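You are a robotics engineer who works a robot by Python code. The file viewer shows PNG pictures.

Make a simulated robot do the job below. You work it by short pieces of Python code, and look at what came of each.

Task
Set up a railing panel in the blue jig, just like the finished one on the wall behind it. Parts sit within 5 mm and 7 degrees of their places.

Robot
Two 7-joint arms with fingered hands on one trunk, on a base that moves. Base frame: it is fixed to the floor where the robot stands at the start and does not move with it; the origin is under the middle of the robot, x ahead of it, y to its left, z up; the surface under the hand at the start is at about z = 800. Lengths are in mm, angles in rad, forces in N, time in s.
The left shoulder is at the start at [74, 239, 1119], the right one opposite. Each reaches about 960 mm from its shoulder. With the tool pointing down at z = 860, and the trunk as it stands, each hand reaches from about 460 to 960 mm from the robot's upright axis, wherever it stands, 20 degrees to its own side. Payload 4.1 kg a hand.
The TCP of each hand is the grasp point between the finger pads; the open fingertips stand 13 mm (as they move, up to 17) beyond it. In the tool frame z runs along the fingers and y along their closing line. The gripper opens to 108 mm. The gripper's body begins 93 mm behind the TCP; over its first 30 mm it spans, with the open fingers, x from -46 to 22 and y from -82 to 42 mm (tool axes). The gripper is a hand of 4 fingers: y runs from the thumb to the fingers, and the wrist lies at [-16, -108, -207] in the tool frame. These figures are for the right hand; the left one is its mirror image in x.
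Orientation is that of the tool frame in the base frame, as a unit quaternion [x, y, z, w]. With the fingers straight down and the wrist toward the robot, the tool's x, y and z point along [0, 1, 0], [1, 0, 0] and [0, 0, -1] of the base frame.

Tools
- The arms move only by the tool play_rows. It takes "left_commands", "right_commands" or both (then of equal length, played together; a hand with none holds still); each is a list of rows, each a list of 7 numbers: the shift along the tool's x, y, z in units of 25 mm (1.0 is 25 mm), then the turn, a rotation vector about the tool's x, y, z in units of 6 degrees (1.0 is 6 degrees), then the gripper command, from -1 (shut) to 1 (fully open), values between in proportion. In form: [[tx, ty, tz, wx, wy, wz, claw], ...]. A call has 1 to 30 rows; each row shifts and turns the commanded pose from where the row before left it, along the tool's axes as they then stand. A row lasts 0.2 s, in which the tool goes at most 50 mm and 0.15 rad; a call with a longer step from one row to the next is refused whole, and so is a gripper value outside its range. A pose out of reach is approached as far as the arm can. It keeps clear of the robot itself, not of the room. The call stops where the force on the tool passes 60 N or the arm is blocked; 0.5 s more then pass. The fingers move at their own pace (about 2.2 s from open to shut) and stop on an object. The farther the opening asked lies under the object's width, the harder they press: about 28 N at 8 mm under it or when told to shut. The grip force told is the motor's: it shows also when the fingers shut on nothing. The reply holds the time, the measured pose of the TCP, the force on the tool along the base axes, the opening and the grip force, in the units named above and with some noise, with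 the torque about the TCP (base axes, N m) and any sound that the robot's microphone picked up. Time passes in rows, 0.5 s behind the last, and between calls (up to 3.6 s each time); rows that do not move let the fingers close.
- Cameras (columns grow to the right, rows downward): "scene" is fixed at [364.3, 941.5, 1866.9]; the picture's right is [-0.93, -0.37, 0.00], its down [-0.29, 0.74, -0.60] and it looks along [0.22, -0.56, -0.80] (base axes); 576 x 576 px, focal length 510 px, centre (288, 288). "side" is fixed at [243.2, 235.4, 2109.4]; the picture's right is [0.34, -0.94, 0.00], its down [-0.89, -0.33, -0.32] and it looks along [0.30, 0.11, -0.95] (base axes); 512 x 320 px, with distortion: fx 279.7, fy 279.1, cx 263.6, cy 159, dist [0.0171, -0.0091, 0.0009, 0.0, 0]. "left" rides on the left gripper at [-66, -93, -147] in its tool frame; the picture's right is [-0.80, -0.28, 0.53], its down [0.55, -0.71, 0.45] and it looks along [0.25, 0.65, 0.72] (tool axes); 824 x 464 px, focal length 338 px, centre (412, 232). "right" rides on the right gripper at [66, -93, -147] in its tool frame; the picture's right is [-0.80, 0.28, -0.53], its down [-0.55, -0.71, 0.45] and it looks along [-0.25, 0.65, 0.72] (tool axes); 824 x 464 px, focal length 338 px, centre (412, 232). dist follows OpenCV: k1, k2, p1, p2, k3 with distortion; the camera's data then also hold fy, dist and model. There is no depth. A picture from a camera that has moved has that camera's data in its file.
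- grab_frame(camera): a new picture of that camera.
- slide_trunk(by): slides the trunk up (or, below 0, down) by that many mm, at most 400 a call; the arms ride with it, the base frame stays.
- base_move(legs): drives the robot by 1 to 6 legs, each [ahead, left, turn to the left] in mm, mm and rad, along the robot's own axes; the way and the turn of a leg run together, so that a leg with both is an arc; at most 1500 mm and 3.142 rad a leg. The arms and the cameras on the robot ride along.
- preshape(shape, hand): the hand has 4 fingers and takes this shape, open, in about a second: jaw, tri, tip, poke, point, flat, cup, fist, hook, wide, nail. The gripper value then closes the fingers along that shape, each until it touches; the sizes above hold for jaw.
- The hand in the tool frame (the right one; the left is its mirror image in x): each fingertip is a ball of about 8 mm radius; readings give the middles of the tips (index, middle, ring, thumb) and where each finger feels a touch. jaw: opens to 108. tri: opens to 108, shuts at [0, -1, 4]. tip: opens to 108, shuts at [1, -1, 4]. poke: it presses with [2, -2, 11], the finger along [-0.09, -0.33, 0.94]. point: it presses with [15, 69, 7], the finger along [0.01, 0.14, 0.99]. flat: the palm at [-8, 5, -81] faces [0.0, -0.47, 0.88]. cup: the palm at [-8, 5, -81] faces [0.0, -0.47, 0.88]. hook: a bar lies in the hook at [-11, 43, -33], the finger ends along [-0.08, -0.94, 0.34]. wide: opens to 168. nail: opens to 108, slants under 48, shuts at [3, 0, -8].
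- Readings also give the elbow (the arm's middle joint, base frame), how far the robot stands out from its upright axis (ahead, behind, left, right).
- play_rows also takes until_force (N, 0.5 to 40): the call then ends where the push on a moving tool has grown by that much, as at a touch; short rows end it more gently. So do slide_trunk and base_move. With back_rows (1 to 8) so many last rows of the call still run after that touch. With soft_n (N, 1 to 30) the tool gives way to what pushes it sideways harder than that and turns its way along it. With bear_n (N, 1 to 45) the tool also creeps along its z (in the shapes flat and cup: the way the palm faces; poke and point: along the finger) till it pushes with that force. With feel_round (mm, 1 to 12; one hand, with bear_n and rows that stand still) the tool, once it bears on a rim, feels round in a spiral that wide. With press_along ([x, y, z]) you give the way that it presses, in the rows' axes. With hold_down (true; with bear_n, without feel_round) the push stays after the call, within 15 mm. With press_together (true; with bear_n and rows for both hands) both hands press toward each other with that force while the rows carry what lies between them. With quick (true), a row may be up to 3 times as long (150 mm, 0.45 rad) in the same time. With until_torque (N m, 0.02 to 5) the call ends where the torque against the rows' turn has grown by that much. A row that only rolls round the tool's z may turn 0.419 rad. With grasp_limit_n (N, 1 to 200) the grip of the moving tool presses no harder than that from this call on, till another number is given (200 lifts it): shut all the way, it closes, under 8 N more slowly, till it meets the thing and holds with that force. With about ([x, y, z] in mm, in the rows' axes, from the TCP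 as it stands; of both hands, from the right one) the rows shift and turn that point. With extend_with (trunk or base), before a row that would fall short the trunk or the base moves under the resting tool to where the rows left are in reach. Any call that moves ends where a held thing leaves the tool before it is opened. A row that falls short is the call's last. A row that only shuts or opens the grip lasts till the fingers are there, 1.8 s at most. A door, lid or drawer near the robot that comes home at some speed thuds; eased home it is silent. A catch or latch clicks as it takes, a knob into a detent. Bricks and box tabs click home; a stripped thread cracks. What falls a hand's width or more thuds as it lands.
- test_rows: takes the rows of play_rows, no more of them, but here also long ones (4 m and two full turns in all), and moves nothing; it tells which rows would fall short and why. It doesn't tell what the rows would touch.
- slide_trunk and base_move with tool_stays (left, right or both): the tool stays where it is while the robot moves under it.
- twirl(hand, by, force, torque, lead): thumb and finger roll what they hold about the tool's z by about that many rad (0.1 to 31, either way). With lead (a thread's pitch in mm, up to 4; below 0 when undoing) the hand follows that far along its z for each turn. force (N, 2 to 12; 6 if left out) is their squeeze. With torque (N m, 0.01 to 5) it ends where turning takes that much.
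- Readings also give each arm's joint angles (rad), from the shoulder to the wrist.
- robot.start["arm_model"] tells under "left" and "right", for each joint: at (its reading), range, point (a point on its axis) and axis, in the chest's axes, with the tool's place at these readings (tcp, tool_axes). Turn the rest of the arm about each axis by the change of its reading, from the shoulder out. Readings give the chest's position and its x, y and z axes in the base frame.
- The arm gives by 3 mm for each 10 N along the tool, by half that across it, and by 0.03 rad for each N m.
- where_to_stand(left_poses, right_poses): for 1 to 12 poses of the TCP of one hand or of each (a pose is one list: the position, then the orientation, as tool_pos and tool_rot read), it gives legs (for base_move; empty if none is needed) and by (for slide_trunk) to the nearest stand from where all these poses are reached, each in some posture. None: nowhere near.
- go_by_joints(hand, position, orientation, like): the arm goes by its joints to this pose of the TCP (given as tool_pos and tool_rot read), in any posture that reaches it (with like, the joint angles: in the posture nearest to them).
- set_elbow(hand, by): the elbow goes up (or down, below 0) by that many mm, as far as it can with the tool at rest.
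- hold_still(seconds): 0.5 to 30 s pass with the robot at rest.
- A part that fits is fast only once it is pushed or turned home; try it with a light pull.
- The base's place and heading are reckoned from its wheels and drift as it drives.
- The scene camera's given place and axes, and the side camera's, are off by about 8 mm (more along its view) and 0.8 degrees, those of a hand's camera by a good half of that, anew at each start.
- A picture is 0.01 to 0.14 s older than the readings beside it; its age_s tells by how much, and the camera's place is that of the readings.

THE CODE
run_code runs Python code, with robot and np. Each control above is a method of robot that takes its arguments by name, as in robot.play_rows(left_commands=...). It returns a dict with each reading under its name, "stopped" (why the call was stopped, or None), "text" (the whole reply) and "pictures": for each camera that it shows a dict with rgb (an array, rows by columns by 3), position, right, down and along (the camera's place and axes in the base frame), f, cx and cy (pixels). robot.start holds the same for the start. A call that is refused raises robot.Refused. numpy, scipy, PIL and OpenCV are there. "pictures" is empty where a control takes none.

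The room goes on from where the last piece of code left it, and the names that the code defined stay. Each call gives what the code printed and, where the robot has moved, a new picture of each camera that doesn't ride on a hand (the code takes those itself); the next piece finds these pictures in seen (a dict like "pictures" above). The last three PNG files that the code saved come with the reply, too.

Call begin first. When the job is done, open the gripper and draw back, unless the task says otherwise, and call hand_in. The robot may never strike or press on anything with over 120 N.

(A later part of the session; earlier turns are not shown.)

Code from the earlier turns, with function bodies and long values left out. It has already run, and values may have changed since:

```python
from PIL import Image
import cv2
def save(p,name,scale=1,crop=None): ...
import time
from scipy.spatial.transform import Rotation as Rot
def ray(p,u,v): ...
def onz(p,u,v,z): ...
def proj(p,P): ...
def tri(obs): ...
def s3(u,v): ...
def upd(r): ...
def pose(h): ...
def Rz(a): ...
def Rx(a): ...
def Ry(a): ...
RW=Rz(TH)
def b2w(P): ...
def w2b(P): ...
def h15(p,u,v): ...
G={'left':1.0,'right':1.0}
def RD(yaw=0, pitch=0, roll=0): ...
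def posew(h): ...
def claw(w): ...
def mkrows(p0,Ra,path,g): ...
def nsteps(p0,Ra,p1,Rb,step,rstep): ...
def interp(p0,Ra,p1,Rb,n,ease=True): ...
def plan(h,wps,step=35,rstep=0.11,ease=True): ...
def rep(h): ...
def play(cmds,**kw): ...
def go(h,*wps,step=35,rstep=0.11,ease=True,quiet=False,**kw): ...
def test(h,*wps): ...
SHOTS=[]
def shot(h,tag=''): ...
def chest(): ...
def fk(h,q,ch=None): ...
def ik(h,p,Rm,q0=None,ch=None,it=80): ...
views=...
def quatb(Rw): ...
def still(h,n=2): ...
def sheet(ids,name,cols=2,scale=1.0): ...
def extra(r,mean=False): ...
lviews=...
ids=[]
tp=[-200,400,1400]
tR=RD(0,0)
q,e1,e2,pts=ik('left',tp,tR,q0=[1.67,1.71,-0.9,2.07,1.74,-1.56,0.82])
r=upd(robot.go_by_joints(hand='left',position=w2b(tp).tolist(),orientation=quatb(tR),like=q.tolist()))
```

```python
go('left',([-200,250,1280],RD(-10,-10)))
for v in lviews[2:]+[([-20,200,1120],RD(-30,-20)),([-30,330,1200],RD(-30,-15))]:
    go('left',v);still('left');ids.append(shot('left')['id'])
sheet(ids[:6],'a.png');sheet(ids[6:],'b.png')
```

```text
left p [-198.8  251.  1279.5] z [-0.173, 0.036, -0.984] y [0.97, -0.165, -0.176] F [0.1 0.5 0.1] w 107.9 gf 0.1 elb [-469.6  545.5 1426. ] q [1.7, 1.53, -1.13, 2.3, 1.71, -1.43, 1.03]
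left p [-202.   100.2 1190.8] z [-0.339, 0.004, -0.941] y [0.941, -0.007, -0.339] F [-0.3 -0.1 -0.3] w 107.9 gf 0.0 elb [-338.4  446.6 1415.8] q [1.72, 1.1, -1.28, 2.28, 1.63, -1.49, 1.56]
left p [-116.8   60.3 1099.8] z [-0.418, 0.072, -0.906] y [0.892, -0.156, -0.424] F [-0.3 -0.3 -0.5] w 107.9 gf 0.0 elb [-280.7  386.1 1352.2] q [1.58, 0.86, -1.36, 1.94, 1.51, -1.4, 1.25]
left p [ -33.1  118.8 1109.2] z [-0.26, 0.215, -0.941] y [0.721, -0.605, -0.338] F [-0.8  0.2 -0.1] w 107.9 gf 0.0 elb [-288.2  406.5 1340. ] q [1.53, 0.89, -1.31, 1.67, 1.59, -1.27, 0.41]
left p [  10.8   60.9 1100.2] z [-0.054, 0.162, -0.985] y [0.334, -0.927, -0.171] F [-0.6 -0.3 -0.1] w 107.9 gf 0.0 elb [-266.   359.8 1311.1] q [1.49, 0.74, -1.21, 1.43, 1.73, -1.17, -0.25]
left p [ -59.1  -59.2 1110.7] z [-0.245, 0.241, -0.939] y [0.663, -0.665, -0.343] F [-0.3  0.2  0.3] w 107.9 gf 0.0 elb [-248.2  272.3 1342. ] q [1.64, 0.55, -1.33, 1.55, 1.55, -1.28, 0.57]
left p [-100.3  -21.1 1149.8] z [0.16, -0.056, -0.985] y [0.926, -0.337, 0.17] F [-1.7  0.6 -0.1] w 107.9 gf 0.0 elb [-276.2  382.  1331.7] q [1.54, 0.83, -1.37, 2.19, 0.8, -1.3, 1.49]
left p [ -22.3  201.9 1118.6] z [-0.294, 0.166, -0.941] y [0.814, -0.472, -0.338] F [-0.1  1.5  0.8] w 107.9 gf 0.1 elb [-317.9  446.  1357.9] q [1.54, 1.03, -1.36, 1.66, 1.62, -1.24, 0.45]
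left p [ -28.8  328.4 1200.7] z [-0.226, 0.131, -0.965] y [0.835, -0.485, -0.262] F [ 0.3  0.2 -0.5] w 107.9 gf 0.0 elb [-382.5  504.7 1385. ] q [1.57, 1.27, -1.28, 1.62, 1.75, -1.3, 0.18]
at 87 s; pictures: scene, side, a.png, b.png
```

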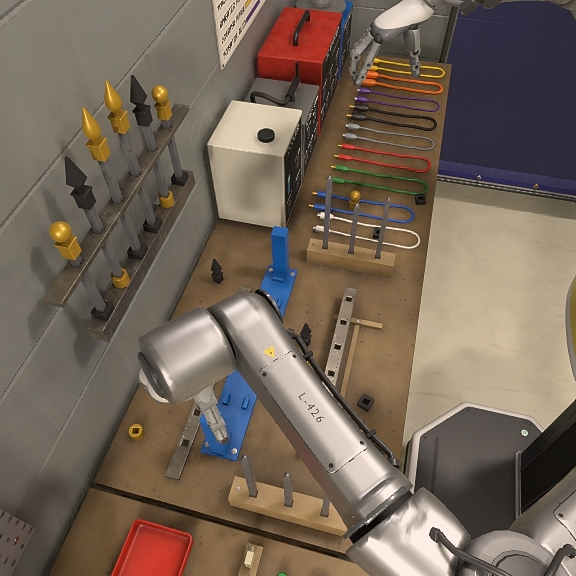

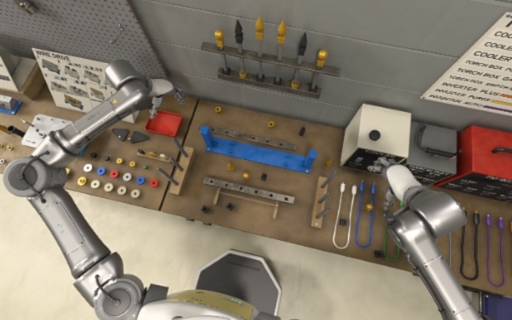

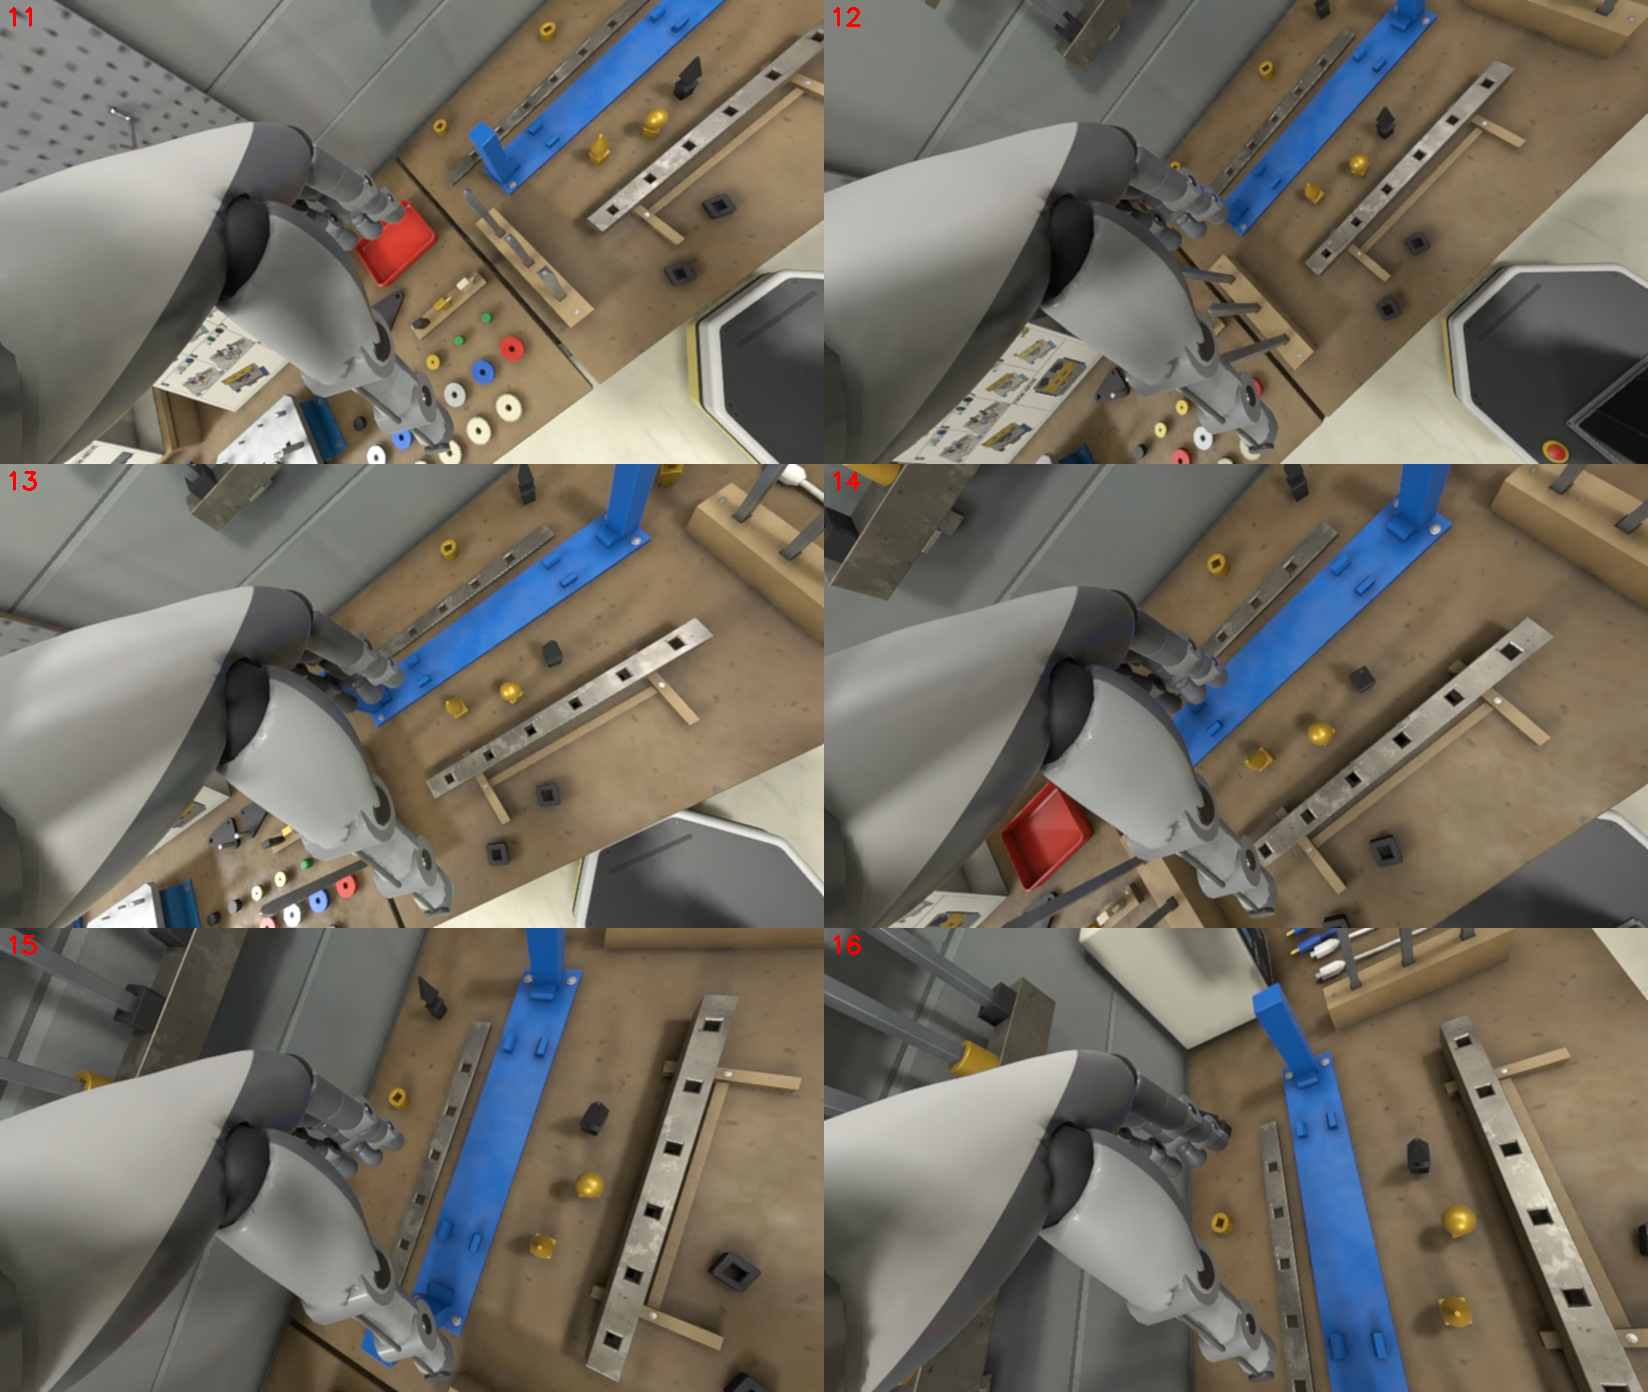

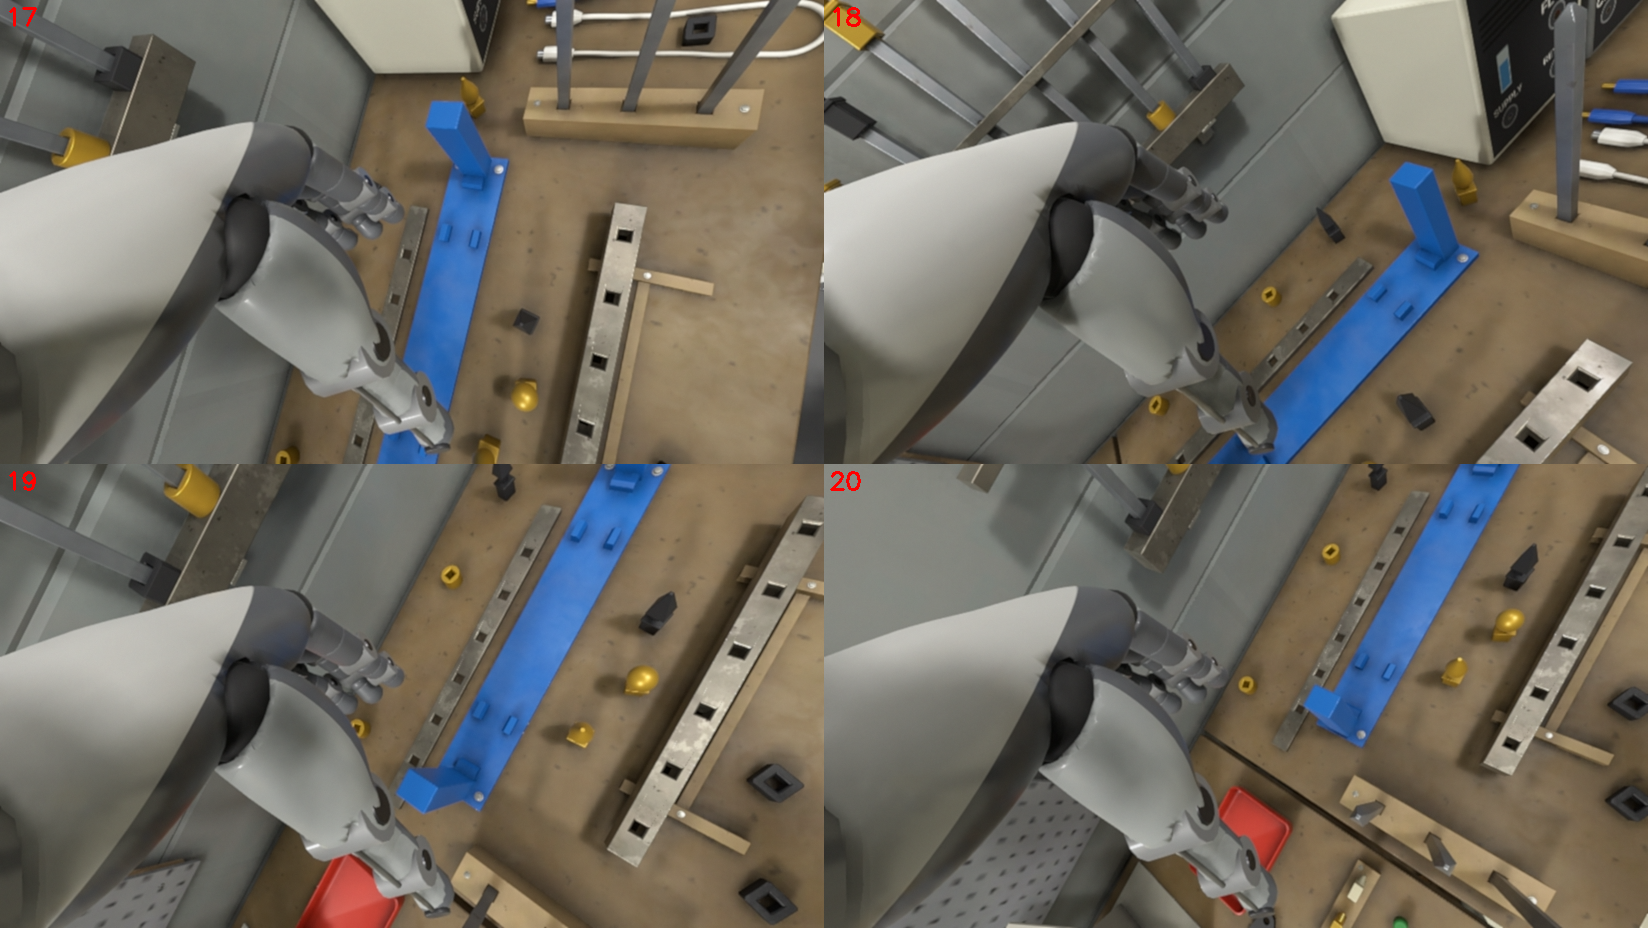

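```python
CAL={k:np.zeros(6) for k in('left','right','scene','side')}
def cam(p,cal=None):
    cal=CAL[p['cam']] if cal is None else cal
    Rc=RW.T@np.c_[p['right'],p['down'],p['along']]
    U,_,Vt=np.linalg.svd(Rc);Rc=U@Vt
    return b2w(p['position'])+Rc@cal[:3],Rc@Rot.from_rotvec(cal[3:6]/1000).as_matrix()
def pj(p,P,cal=None):
    C,Rc=cam(p,cal);Q=(np.atleast_2d(P)-C)@Rc
    x=Q[:,0]/Q[:,2];y=Q[:,1]/Q[:,2]
    if 'dist' in p:
        k1,k2,p1,p2,k3=p['dist'];r2=x*x+y*y;f=1+k1*r2+k2*r2*r2
        x,y=x*f+2*p1*x*y+p2*(r2+2*x*x),y*f+p1*(r2+2*y*y)+2*p2*x*y
    return np.c_[p['cx']+p['f']*x,p['cy']+p.get('fy',p['f'])*y]   # pixel-edge convention
def rayw(p,u,v):
    C,Rc=cam(p);fy=p.get('fy',p['f']);x=(u-p['cx'])/p['f'];y=(v-p['cy'])/fy
    if 'dist' in p:
        K=np.array([[p['f'],0,p['cx']],[0,fy,p['cy']],[0,0,1]])
        x,y=cv2.undistortPoints(np.array([[[u,v]]],float),K,np.array(p['dist'],float))[0,0]
    d=Rc@[x,y,1];return C,d/np.linalg.norm(d)
def onp(p,u,v,val,ax=2):
    o,d=rayw(p,u,v);return o+d*(val-o[ax])/d[ax]
def triw(obs):
    A=np.zeros((3,3));b=np.zeros(3);rs=[]
    for p,u,v in obs:
        if not isinstance(p,dict): p=SHOTS[p]
        o,d=rayw(p,u,v);M=np.eye(3)-np.outer(d,d);A+=M;b+=M@o;rs.append((o,M))
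    X=np.linalg.solve(A,b)
    return X,[round(float(np.linalg.norm(M@(X-o))),1) for o,M in rs]
def warp(p,P,img=None,interp=cv2.INTER_CUBIC):
    uv=pj(p,P.reshape(-1,3)).reshape(*P.shape[:2],2)-0.5
    C,Rc=cam(p);uv[((P-C)@Rc[:,2])<=0]=-100
    return cv2.remap(p['rgb'] if img is None else img,uv[...,0].astype('f4'),uv[...,1].astype('f4'),interp)
def gridz(x0,x1,y0,y1,z,s):
    xs=x1-(np.arange(int(round((x1-x0)*s)))+.5)/s;ys=y1-(np.arange(int(round((y1-y0)*s)))+.5)/s
    X,Y=np.meshgrid(xs,ys,indexing='ij');return np.dstack([X,Y,X*0+z])
print('screw',triw([(7,164,366),(5,331,780-464),(6,1147-824,841-464),(8,867-824,384)]))
print('screwL',triw([(13,661,685-464),(14,1497-824,701-464),(15,722,1074-928),(17,647,275)]))
print('jig screw',triw([(7,250,34),(5,163,514-464),(6,1018-824,506-464),(8,1154-824,127),(9,319,620-464)]))
print('jig screwL',triw([(15,456,1321-928),(19,478,797-464),(20,1361-824,735-464),(13,380,717-464)]))
print('rail corner',triw([(7,82,44),(5,72,614-464),(6,887-824,613-464),(8,1019-824,81),(9,173,652-464)]))
S0=shot('scene');D0=shot('side')
HM={}
for h in G:
    m=np.full((464,824),255,'u1')
    if h=='right': poly=[(400,215),(440,170),(490,160),(500,135),(560,135),(824,235),(824,464),(345,464),(365,390),(410,320),(445,265),(410,240)]
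    else: poly=[(410,215),(375,165),(320,140),(290,115),(240,115),(0,180),(0,464),(460,464),(445,385),(395,330),(365,265),(395,240)]
    cv2.fillPoly(m,[np.array(poly)],0);HM[h]=m
ims=[warp(SHOTS[i],gridz(-380,240,-420,400,820,1)) for i in(5,7,13,15)]
Image.fromarray(np.vstack([np.hstack(ims[:2]),np.hstack(ims[2:])])).save('a.png')
```

```text
screw (array([-212.5, -127.9,  818.1]), [0.2, 3.0, 3.0, 1.3])
screwL (array([-210.6, -131.6,  808.8]), [0.9, 1.8, 3.0, 1.7])
jig screw (array([-20.3, 252.7, 817.5]), [1.5, 0.2, 1.8, 1.9, 1.0])
jig screwL (array([-14.9, 255.3, 819.4]), [1.2, 0.8, 0.9, 1.1])
rail corner (array([-194.6,  221.6,  845.5]), [1.1, 0.8, 1.9, 2.6, 0.4])
at 87 s; pictures: a.png
```

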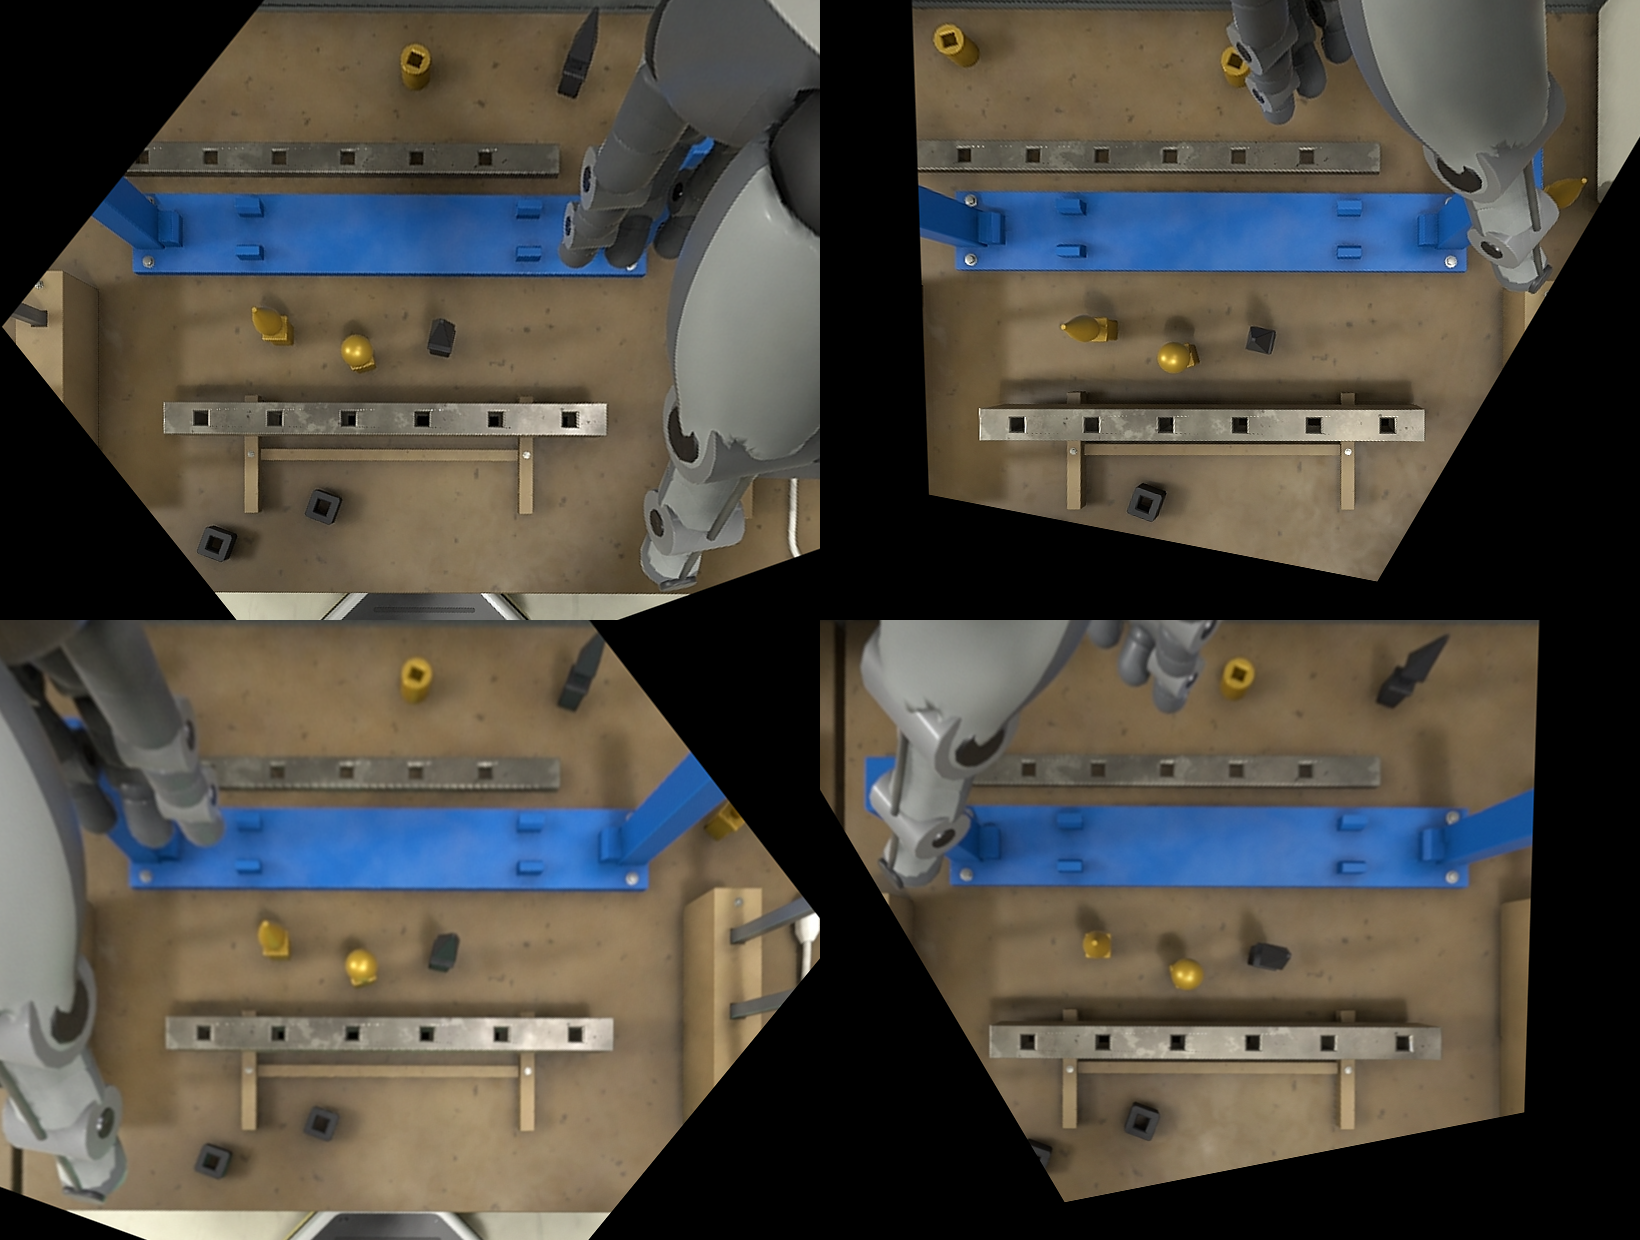

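```python
from scipy.optimize import least_squares
from scipy import ndimage as ndi, sparse
def gray(p):
    if 'g' not in p: p['g']=np.log(p['rgb'].astype('f4').mean(2)+10)
    return p['g']
def patch(p,X,r,s=2):
    Pg=gridz(X[0]-r,X[0]+r,X[1]-r,X[1]+r,X[2],s)
    m=warp(p,Pg,HM.get(p['cam'],np.full(p['rgb'].shape[:2],255,'u1')),cv2.INTER_NEAREST)
    if m.min()==0: return None
    g=warp(p,Pg,gray(p));return cv2.GaussianBlur(g,(0,0),1.0*s)-cv2.GaussianBlur(g,(0,0),5*s)
def match(X,ref,views,r=13,sr=10,thr=0.75,s=2):
    t=patch(ref,X,r+sr,s)
    if t is None: return []
    t=t[sr*s:-sr*s,sr*s:-sr*s];out=[]
    for p in views:
        g=patch(p,X,r+sr,s)
        if g is None: continue
        c=cv2.matchTemplate(g,t,cv2.TM_CCOEFF_NORMED);i,j=np.unravel_index(c.argmax(),c.shape)
        if c[i,j]<thr or i in(0,c.shape[0]-1) or j in(0,c.shape[1]-1): continue
        di=.5*(c[i-1,j]-c[i+1,j])/(c[i-1,j]-2*c[i,j]+c[i+1,j]);dj=.5*(c[i,j-1]-c[i,j+1])/(c[i,j-1]-2*c[i,j]+c[i,j+1])
        Y=X+np.array([-(i+di-sr*s)/s,-(j+dj-sr*s)/s,0]);out.append((p['id'],*pj(p,Y)[0]))
    return out
def cands(zt):
    out=[]
    for i in(5,6,7,8,9,2,3,1):
        p=SHOTS[i];Pg=gridz(-360,230,-640,380,zt,1);g=warp(p,Pg,gray(p));rgb=warp(p,Pg).astype(float);m=warp(p,Pg,HM['right'],cv2.INTER_NEAREST)
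        brown=(rgb[...,0]>rgb[...,1]*1.08)&(rgb[...,0]<rgb[...,1]*1.45)&(rgb[...,1]>rgb[...,2]*1.1)&(rgb[...,1]<rgb[...,2]*1.7)&(m>0)
        ok=ndi.minimum_filter(ndi.median_filter(brown.astype('u1'),5),33)>0
        d=cv2.GaussianBlur(g,(0,0),1.5)-cv2.GaussianBlur(g,(0,0),4)
        ii,jj=np.where((d==ndi.minimum_filter(d,25))&(d<-0.025)&ok)
        for a,b in zip(ii,jj):
            X=Pg[a,b]
            if all(np.linalg.norm(X-o[0])>15 for o in out): out.append((X,i))
    return out
def ba(tracks,X0,cams=('left','right','scene','side')):
    obs=[(k,*o) for k,t in enumerate(tracks) for o in t];by={}
    for n,(k,i,u,v) in enumerate(obs): by.setdefault(i,[]).append((k,u,v))
    by={i:np.array(v) for i,v in by.items()};nc=len(cams)*6
    def res(x):
        X=x[nc:].reshape(-1,3);r=[]
        for i,a in by.items():
            c=SHOTS[i]['cam'];j=cams.index(c)
            r.append((pj(SHOTS[i],X[a[:,0].astype(int)],x[6*j:6*j+6])-a[:,1:]).ravel())
        return np.r_[np.concatenate(r),x[:nc]*0.02]
    rows=sum(2*len(a) for a in by.values());Js=sparse.lil_matrix((rows+nc,nc+3*len(tracks)));n=0
    for i,a in by.items():
        j=cams.index(SHOTS[i]['cam'])
        for k in a[:,0].astype(int): Js[n:n+2,6*j:6*j+6]=1;Js[n:n+2,nc+3*k:nc+3*k+3]=1;n+=2
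    for k in range(nc): Js[rows+k,k]=1
    s=least_squares(res,np.r_[np.concatenate([CAL[c] for c in cams]),np.ravel(X0)],jac_sparsity=Js,loss='cauchy',f_scale=0.5,x_scale='jac',max_nfev=60,tr_options=dict(atol=1e-10,btol=1e-10,maxiter=2000))
    n=0
    for i,a in by.items():
        e=s.fun[n:n+2*len(a)].reshape(-1,2);n+=2*len(a);print(i,SHOTS[i]['cam'],len(a),'med',np.round(np.median(np.linalg.norm(e,axis=1)),2),np.round(np.median(e,0),2).tolist(),end=' ; ')
    for j,c in enumerate(cams): CAL[c]=s.x[6*j:6*j+6]
    print('\n',CAL);return s.x[nc:].reshape(-1,3)
t0=time.time()
cs=cands(803)
def o2(u,v,z0,z,i): # from ortho sheet pixel to plane z
    return onp(SHOTS[i],*pj(SHOTS[i],[240-v,400-u,z0])[0],z)
for u in(1017,1091,1165,1239,1313,1387): cs.append((o2(u-820,425,820,845,7),7))
for u in(964,1033,1101,1170,1238,1306): cs.append((o2(u-820,156,820,809,7),7))
for u,v in((970,260),(1451,261),(1073,451),(1348,452),(970,201)): cs.append((o2(u-820,v,820,815,7),7))
VS=SHOTS[:22]
tr=[];X0=[];refs=[]
for X,i in cs:
    t=match(X,SHOTS[i],VS)
    if len(t)>=4: tr.append(t);X0.append(X);refs.append(i)
print(len(cs),len(tr),time.time()-t0)
XS=ba(tr,X0);print(time.time()-t0);print(XS[-17:]);print(np.median(XS[:-17,2]))
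```

```text
252 159 15.786504745483398
0 right 67 med 0.28 [0.02, -0.22] ; 1 right 69 med 0.28 [-0.01, -0.08] ; 4 right 88 med 0.72 [0.2, 0.57] ; 5 right 105 med 1.36 [0.29, -1.26] ; 6 right 90 med 1.04 [-0.8, 0.3] ; 10 right 47 med 1.26 [-0.86, 0.87] ; 13 left 98 med 0.28 [0.05, 0.11] ; 14 left 83 med 0.29 [-0.11, 0.03] ; 19 left 70 med 0.8 [-0.71, -0.18] ; 20 left 75 med 0.45 [-0.02, -0.33] ; 12 left 96 med 0.28 [-0.12, -0.06] ; 15 left 80 med 0.67 [0.39, -0.21] ; 18 left 26 med 0.46 [-0.46, -0.02] ; 2 right 48 med 0.79 [0.44, 0.62] ; 3 right 55 med 0.44 [-0.23, -0.15] ; 7 right 91 med 0.61 [-0.36, -0.28] ; 11 left 69 med 0.84 [0.32, 0.51] ; 16 left 54 med 0.45 [-0.05, 0.31] ; 8 right 68 med 1.15 [0.58, 0.78] ; 9 right 69 med 0.4 [0.09, -0.13] ; 17 left 64 med 0.67 [0.31, 0.33] ; 21 scene 3 med 0.16 [0.07, -0.03] ; 
 {'left': array([ 2.9,  2.3,  1.7,  1.8, -0.1, -0.1]), 'right': array([ 1.1, -1.2, -2.3, -4.3,  2.4, -0.7]), 'scene': array([-75.1,  -0.7,  -7.9,  -6.9,  75.9,   6.5]), 'side': array([0., 0., 0., 0., 0., 0.])}
19.024783611297607
[[ -68.6 -291.1  803.2]
 [ -90.5 -292.9  801.8]
 [-116.  -291.9  801. ]
 [-209.2 -289.4  804.6]
 [-179.6  186.3  848. ]
 [-179.6  116.5  848.1]
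 [-179.8   46.7  847.7]
 [-180.2  -23.2  847.4]
 [-180.2  -93.   849.1]
 [-180.5 -163.6  847.9]
 [  89.8  263.1  810. ]
 [  89.7  192.4  810.4]
 [  89.3  122.7  811.3]
 [  89.    52.5  812.3]
 [  88.8  -17.3  812.4]
 [ -17.1  256.3  811. ]
 [-211.5  152.   813.1]]
803.1650896485171
at 87 s; pictures: none, as the robot has not moved
```

```python
def pjraw(p,P,C,Rc):
    Q=(np.atleast_2d(P)-C)@Rc
    x=Q[:,0]/Q[:,2];y=Q[:,1]/Q[:,2]
    if 'dist' in p:
        k1,k2,p1,p2,k3=p['dist'];r2=x*x+y*y;f=1+k1*r2+k2*r2*r2
        x,y=x*f+2*p1*x*y+p2*(r2+2*x*x),y*f+p1*(r2+2*y*y)+2*p2*x*y
    return np.c_[p['cx']+p['f']*x,p['cy']+p.get('fy',p['f'])*y]
def cam(p,cal=None,dv=None):
    cal=CAL[p['cam']] if cal is None else cal
    dv=p.get('dv',np.zeros(6)) if dv is None else dv
    if '_R' not in p:
        U,_,Vt=np.linalg.svd(np.c_[p['right'],p['down'],p['along']]);p['_R']=U@Vt
    Rc=RW.T@p['_R'];C=b2w(p['position'])+Rc@cal[:3];Rc=Rc@Rot.from_rotvec(cal[3:6]/1000).as_matrix()
    if dv.any():
        t=b2w(p['tcp'][0]) if 'tcp' in p else C;Q=Rot.from_rotvec(dv[3:]/1000).as_matrix()
        C=t+Q@(C-t)+dv[:3];Rc=Q@Rc
    return C,Rc
def ba2(tracks,X0,sv=(1.0,2.0),cams=('left','right','scene','side'),iters=12,sig=0.25,verbose=True):
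    by={}
    for k,t in enumerate(tracks):
        for i,u,v in t: by.setdefault(i,[]).append((k,u,v))
    by={i:np.array(by[i]) for i in sorted(by)};vs=list(by);nc=6*len(cams);nv=6*len(vs);N=nc+nv+3*len(tracks)
    x=np.r_[np.concatenate([CAL[c] for c in cams]),np.zeros(nv),np.ravel(X0)]
    pri=np.r_[np.concatenate([[1/4]*3+[1/7]*3 if c in G else [1/10]*3+[1/14]*3 for c in cams]),np.concatenate([[1/sv[0]]*3+[1/sv[1]]*3 if SHOTS[i]['cam'] in G else [1e3]*6 for i in vs]),np.full(3*len(tracks),1e-3)]**2
    xp=np.r_[np.zeros(nc+nv),np.ravel(X0)]
    for it in range(iters):
        H=np.diag(pri);g=pri*(x-xp);E={}
        for n,(i,a) in enumerate(by.items()):
            p=SHOTS[i];j=cams.index(p['cam']);ks=a[:,0].astype(int);X=x[nc+nv:].reshape(-1,3)[ks]
            th=np.r_[x[6*j:6*j+6],x[nc+6*n:nc+6*n+6]]
            f=lambda th,X:pjraw(p,X,*cam(p,th[:6],th[6:]))
            f0=f(th,X);e=f0-a[:,1:];E[i]=e
            J=np.zeros((len(a),2,N))
            for m in range(12):
                d=np.zeros(12);d[m]=.01;J[:,:,(6*j+m) if m<6 else nc+6*n+m-6]=(f(th+d,X)-f0)/.01
            for m in range(3):
                d=np.zeros(3);d[m]=.01;J[np.arange(len(a)),:,nc+nv+3*ks+m]=(f(th,X+d)-f0)/.01
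            c=max(0.4,3*0.6**it);w=1/(1+(e**2).sum(1)/c**2)/sig**2
            Jm=J.reshape(-1,N);wm=np.repeat(w,2);H+=Jm.T@(Jm*wm[:,None]);g+=Jm.T@(wm*e.ravel())
        x=x-np.linalg.solve(H,g)
    for j,c in enumerate(cams): CAL[c]=x[6*j:6*j+6].copy()
    for n,i in enumerate(vs):
        SHOTS[i]['dv']=x[nc+6*n:nc+6*n+6].copy()
        if verbose: print(i,SHOTS[i]['cam'],len(E[i]),np.round(np.median(np.linalg.norm(E[i],axis=1)),2),SHOTS[i]['dv'])
    print(CAL);return x[nc+nv:].reshape(-1,3)
CAL['scene']*=0
XS=ba2(tr,X0,sv=(.01,.01))
XS=ba2(tr,X0,sv=(1,2));print(XS[-13:]);print(np.median(XS[:-17,2]))
```

```text
0 right 67 0.2 [ 0. -0.  0.  0. -0. -0.]
1 right 69 0.23 [ 0.  0.  0.  0. -0.  0.]
2 right 48 0.98 [-0. -0. -0. -0.  0. -0.]
3 right 55 0.26 [-0.  0.  0.  0.  0.  0.]
4 right 88 0.7 [-0. -0. -0. -0.  0. -0.]
5 right 105 1.28 [ 0.  0.  0.  0. -0. -0.]
6 right 90 0.98 [-0.  0.  0.  0.  0.  0.]
7 right 91 0.5 [-0.  0.  0.  0.  0.  0.]
8 right 68 1.17 [ 0. -0. -0. -0. -0. -0.]
9 right 69 0.41 [ 0.  0. -0.  0. -0. -0.]
10 right 47 1.44 [-0. -0. -0. -0.  0.  0.]
11 left 69 0.93 [-0.  0. -0.  0.  0. -0.]
12 left 96 0.25 [ 0. -0. -0.  0. -0.  0.]
13 left 98 0.23 [-0.  0. -0.  0.  0. -0.]
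14 left 83 0.3 [ 0.  0. -0.  0. -0.  0.]
15 left 80 0.7 [-0. -0.  0. -0.  0. -0.]
16 left 54 0.32 [ 0.  0. -0.  0. -0. -0.]
17 left 64 0.54 [-0.  0.  0.  0.  0. -0.]
18 left 26 0.33 [ 0.  0. -0.  0. -0.  0.]
19 left 70 0.83 [ 0.  0.  0.  0. -0.  0.]
20 left 75 0.41 [ 0. -0.  0. -0. -0.  0.]
21 scene 3 0.39 [-0.  0.  0.  0. -0. -0.]
{'left': array([ 3.8,  2.8,  2.1,  2.2, -0.9, -0.2]), 'right': array([ 0.8, -1.9, -2. , -5.8,  2.3, -1.5]), 'scene': array([ 2.9, -0.8, -6.6, -3.4,  4.4,  7.7]), 'side': array([0., 0., 0., 0., 0., 0.])}
0 right 67 0.07 [ 0.2  0.1  0.1 -0.2 -0.3  0.3]
1 right 69 0.08 [ 0.3 -0.2  0.3 -0.2 -0.2  0.9]
2 right 48 0.08 [-0.1 -1.2 -0.5 -0.9  0.1  0.5]
3 right 55 0.12 [ 0.5  0.3  0.3  0.6  0.9 -0.2]
4 right 88 0.12 [-0.3 -0.4  0.3 -0.9 -0.7 -0. ]
5 right 105 0.1 [ 1.3  0.8 -0.8  0.2 -1.8  0.5]
6 right 90 0.13 [-1.3  0.4  0.5  0.8  0.3  1.2]
7 right 91 0.12 [-1.   0.9  0.2  0.5 -1.6 -0.5]
8 right 68 0.16 [ 0.8 -0.7  0.5 -0.8  0.6 -2.8]
9 right 69 0.22 [ 0.1  0.1 -0.8  0.4 -0.3 -1.6]
10 right 47 0.08 [-0.1 -0.2  0.1 -1.3  3.6  1.7]
11 left 69 0.2 [-0.1  0.1  0.4  0.5  1.2 -0.7]
12 left 96 0.15 [ 0.1 -0.1 -0.6 -0.  -1.3 -0.6]
13 left 98 0.14 [-0.7  0.1 -0.2  0.4 -1.7 -0.3]
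14 left 83 0.17 [ 0.1  0.4  0.5 -0.1 -0.6  0.4]
15 left 80 0.24 [-0.2 -0.4 -0.2 -0.7  1.1  0.2]
16 left 54 0.11 [-0.6  0.2 -0.3  1.  -0.5  0.5]
17 left 64 0.14 [-0.4  0.5 -0.   0.   1.2  0.5]
18 left 26 0.1 [ 0.2  0.3 -0.4  0.2  0.2  0.4]
19 left 70 0.16 [ 0.9  0.1  0.4 -0.4 -0.6 -0.4]
20 left 75 0.16 [ 0.3 -1.   0.2  0.2  0.3  0. ]
21 scene 3 0.33 [ 0.  0. -0.  0.  0. -0.]
{'left': array([ 3.8,  3.2,  2.7,  2.4, -0.8,  0.5]), 'right': array([ 2.9, -3.2, -1.1, -8.1, -2.1, -1. ]), 'scene': array([-0.8,  0.9,  0.6, -2.5,  0.9, -0.5]), 'side': array([0., 0., 0., 0., 0., 0.])}
[[-179.5  186.3  847.2]
 [-179.7  116.7  847.3]
 [-180.    47.2  847.2]
 [-180.3  -22.6  847.2]
 [-180.6  -92.7  847. ]
 [-180.7 -162.9  847.3]
 [  89.2  262.9  810.5]
 [  89.   192.4  811. ]
 [  88.7  122.9  811.3]
 [  89.    52.7  810.9]
 [  88.9  -17.   811. ]
 [ -17.5  255.5  812.5]
 [-212.2  152.1  812.4]]
802.1887801245756
at 87 s; pictures: none, as the robot has not moved
```

```python
cs=cands(802)+[(X,7) for X in XS[-13:]]
tr=[];X0=[];refs=[]
for X,i in cs:
    t=match(X,SHOTS[i],SHOTS[:21],sr=3,r=12)
    if len(t)>=4:
        t+=match(X,SHOTS[i],[S0],sr=14,r=22,thr=0.6)
        tr.append(t);X0.append(X);refs.append(i)
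print(len(tr))
XS=ba2(tr,X0,sv=(0.8,1.5));print(XS[-13:]);zt=np.median(XS[:-13,2]);print(zt)
A=np.c_[XS[:-13,:2],np.ones(len(XS)-13)];ok=abs(XS[:-13,2]-zt)<2;print(np.linalg.lstsq(A[ok],XS[:-13,2][ok],rcond=None)[0].tolist(),ok.sum())
MAP=[(X,i) for X,i,o in zip(XS[:-13],refs,ok) if o]
def localize(p,sr=5,verbose=True,thr=0.75):
    p['dv']=np.zeros(6);ob=[];H,W=p['rgb'].shape[:2]
    for X,i in MAP:
        u,v=pj(p,X)[0]
        if not(8<u<W-8 and 8<v<H-8): continue
        m=match(X,SHOTS[i],[p],r=12,sr=sr,thr=thr)
        if m:
            # offset of the reference view at this point
            ob.append((*X,*m[0][1:]))
    if len(ob)<6:
        if verbose: print('localize: few',len(ob))
        return None
    ob=np.array(ob);pw=np.array([1/.8]*3+[1/1.5]*3) if p['cam'] in G else np.array([.1]*6)
    def res(d):
        e=(pjraw(p,ob[:,:3],*cam(p,None,d))-ob[:,3:])/0.3
        n=np.linalg.norm(e,axis=1,keepdims=True)+1e-9
        return np.r_[(e/n*np.sqrt(2*np.log1p(n**2/2))).ravel(),d*pw]
    s=least_squares(res,np.zeros(6)+1e-3,diff_step=None,x_scale=1.0);p['dv']=s.x
    e=np.linalg.norm(pj(p,ob[:,:3])-ob[:,3:],axis=1)
    if verbose: print('loc',p['id'],p['cam'],len(ob),'med %.2f'%np.median(e),'dv',s.x)
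    return s.x
def ortho(p,x0,x1,y0,y1,z,s=4,tick=10):
    im=warp(p,gridz(x0,x1,y0,y1,z,s)).copy()
    return axes(im,y1,-1,x1,-1,s,tick,'%s z=%.0f'%(p['id'],z))
def axes(im,a0,da,b0,db,s,tick,label):
    H,W=im.shape[:2]
    for k in range(-200,200):
        val=k*tick
        u=int(round((val-a0)*da*s))
        if 0<=u<W:
            cv2.line(im,(u,H-8),(u,H),(255,255,0),1)
            if k%2==0: cv2.putText(im,str(val),(u-12,H-11),0,.36,(255,255,0),1,cv2.LINE_AA)
        v=int(round((val-b0)*db*s))
        if 0<=v<H:
            cv2.line(im,(0,v),(8,v),(255,255,0),1)
            if k%2==0: cv2.putText(im,str(val),(10,v+4),0,.36,(255,255,0),1,cv2.LINE_AA)
    cv2.putText(im,label,(W//2-30,14),0,.5,(255,80,80),1,cv2.LINE_AA);return im
def tile(ims,name,cols=2):
    H=max(i.shape[0] for i in ims);W=max(i.shape[1] for i in ims)
    ims=[np.pad(i,((0,H-i.shape[0]+2),(0,W-i.shape[1]+2),(0,0))) for i in ims]
    while len(ims)%cols: ims.append(ims[0]*0)
    Image.fromarray(np.vstack([np.hstack(ims[i:i+cols]) for i in range(0,len(ims),cols)])).save(name)
localize(SHOTS[6]);localize(SHOTS[15])
tile([ortho(SHOTS[i],-40,70,110,300,808,4) for i in(7,9,8,6)],'a.png')
tile([ortho(SHOTS[i],-40,70,-290,-100,808,4) for i in(7,0,1,14)],'b.png')
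```

```text
171
0 right 76 0.08 [ 0.3  0.1  0.1  0.  -0.1  0.1]
1 right 77 0.07 [ 0.2 -0.3  0.2 -0.  -0.4  0.8]
2 right 58 0.11 [ 0.1 -1.3 -0.4 -0.7  0.3  0.6]
3 right 55 0.12 [ 0.3  0.4  0.2  0.1  0.3 -0.1]
4 right 89 0.09 [-0.3 -0.3  0.4 -1.3 -0.6  0.1]
5 right 115 0.11 [ 1.4  0.6 -0.7  0.4 -1.4  0.6]
6 right 97 0.13 [-1.2  0.5  0.5  0.8  0.4  1.3]
7 right 98 0.13 [-0.9  0.6  0.1  1.2 -1.1 -0.4]
8 right 83 0.19 [ 0.7 -0.8  0.6 -0.7  0.2 -2.8]
9 right 77 0.18 [-0.   0.1 -0.8  0.5 -0.5 -1.5]
10 right 57 0.1 [-0.2 -0.1  0.  -1.2  3.2  1.3]
11 left 76 0.2 [-0.1  0.1  0.1  0.4  1.1 -0.9]
12 left 88 0.14 [ 0.2 -0.  -0.4  0.  -1.  -0.7]
13 left 101 0.13 [-0.6  0.1 -0.1  0.5 -1.4 -0.1]
14 left 92 0.15 [ 0.2  0.5  0.6 -0.1 -0.3  0.5]
15 left 83 0.17 [-0.4 -0.4 -0.2 -0.8  0.7  0.3]
16 left 63 0.12 [-0.7  0.2 -0.2  1.1 -0.8  0.5]
17 left 72 0.16 [-0.3  0.5 -0.  -0.3  1.2  0.4]
18 left 37 0.12 [ 0.2  0.4 -0.2  0.2  0.3  0.5]
19 left 75 0.13 [ 0.9  0.2  0.3 -0.4 -0.5 -0.3]
20 left 76 0.16 [ 0.3 -1.   0.  -0.1  0.1  0. ]
21 scene 28 0.18 [ 0.  0.  0.  0. -0. -0.]
{'left': array([ 3.7,  3.2,  2.7,  2.5, -0.7,  0.3]), 'right': array([ 3. , -3. , -1.2, -7.6, -2.2, -1. ]), 'scene': array([-1.7, -1.1, -1.7, -1. , -8.2,  9. ]), 'side': array([0., 0., 0., 0., 0., 0.])}
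[[-179.6  186.4  847.3]
 [-179.6  116.8  847.4]
 [-179.8   47.4  847.2]
 [-180.2  -22.5  847.1]
 [-180.5  -92.6  847. ]
 [-180.7 -162.9  847.3]
 [  89.1  263.   810.9]
 [  89.   192.5  811.3]
 [  88.6  123.   811.6]
 [  88.9   52.7  811.2]
 [  88.8  -17.1  811.2]
 [ -17.7  255.2  813.1]
 [-211.9  151.9  813.2]]
802.342616798847
[0.0016390462913179376, 0.00026744192002325917, 802.4102349565139] 138
loc 6 right 70 med 0.19 dv [-1.   0.4  0.6  0.8  0.9  1.4]
loc 15 left 59 med 0.30 dv [-0.2 -0.4 -0.3 -0.8  1.1  0.2]
at 87 s; pictures: a.png, b.png
```

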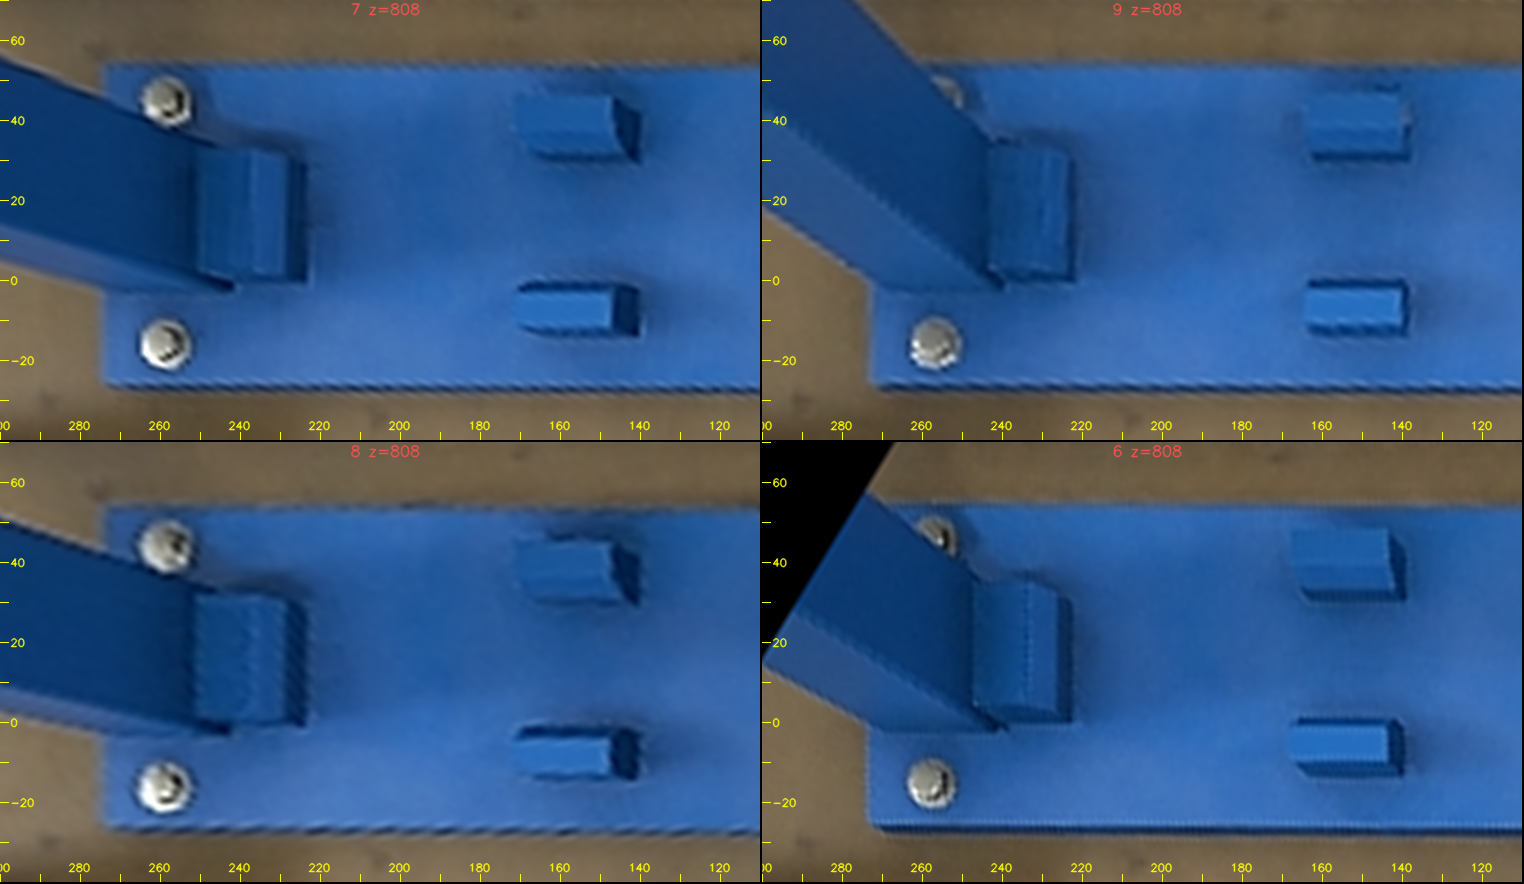

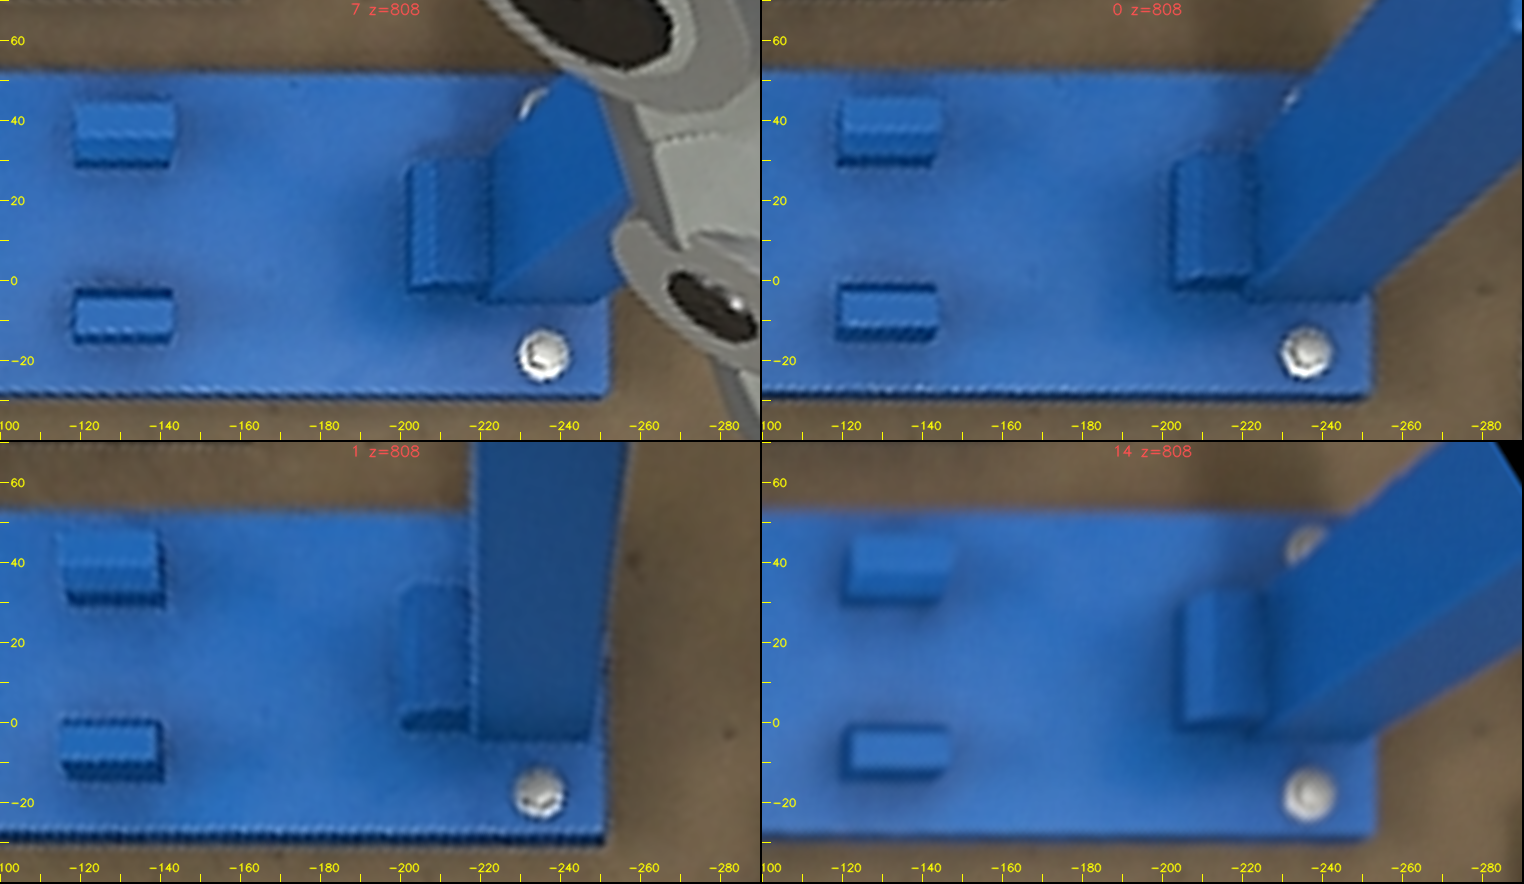

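```python
tile([ortho(SHOTS[7],-205,-155,80,235,847.2,5),ortho(SHOTS[7],-205,-155,-210,-55,847.2,5),ortho(SHOTS[9],-205,-155,80,235,847.2,5),ortho(SHOTS[6],-205,-155,-210,-55,847.2,5),
 ortho(SHOTS[9],65,115,195,350,811.2,5),ortho(SHOTS[7],65,115,-100,55,811.2,5),ortho(SHOTS[8],65,115,195,350,811.2,5),ortho(SHOTS[8],65,115,-100,55,811.2,5)],'a.png')
def cropat(p,X,r=30,size=400):
    u,v=pj(p,X)[0];C,Rc=cam(p);d=np.array(X)-C;dist=np.linalg.norm(d);z=d/dist
    rt=np.cross(z,[0,0,1.]);rt/=np.linalg.norm(rt);up=np.cross(rt,z)
    t=(np.arange(size)+.5-size/2)*2*r/size
    P=np.array(X)+t[None,:,None]*rt-t[:,None,None]*up
    im=warp(p,P).copy();cv2.putText(im,'%s'%p['id'],(5,15),0,.5,(255,80,80),1,cv2.LINE_AA);return im
tile([cropat(SHOTS[i],X,r) for i,X,r in[(7,[-270,75,810],35),(8,[-270,75,810],35),(9,[-270,75,810],35),(9,[-305,185,810],35),(6,[170,-10,815],35),(7,[170,280,815],35),(10,[-80,130,835],55),(7,[-80,130,835],55),(10,[-110,40,835],55),(2,[-100,-35,835],55),(2,[150,-170,835],55),(7,[205,-164,1160],35)]],'b.png',4)
```

```text
at 87 s; pictures: a.png, b.png
```

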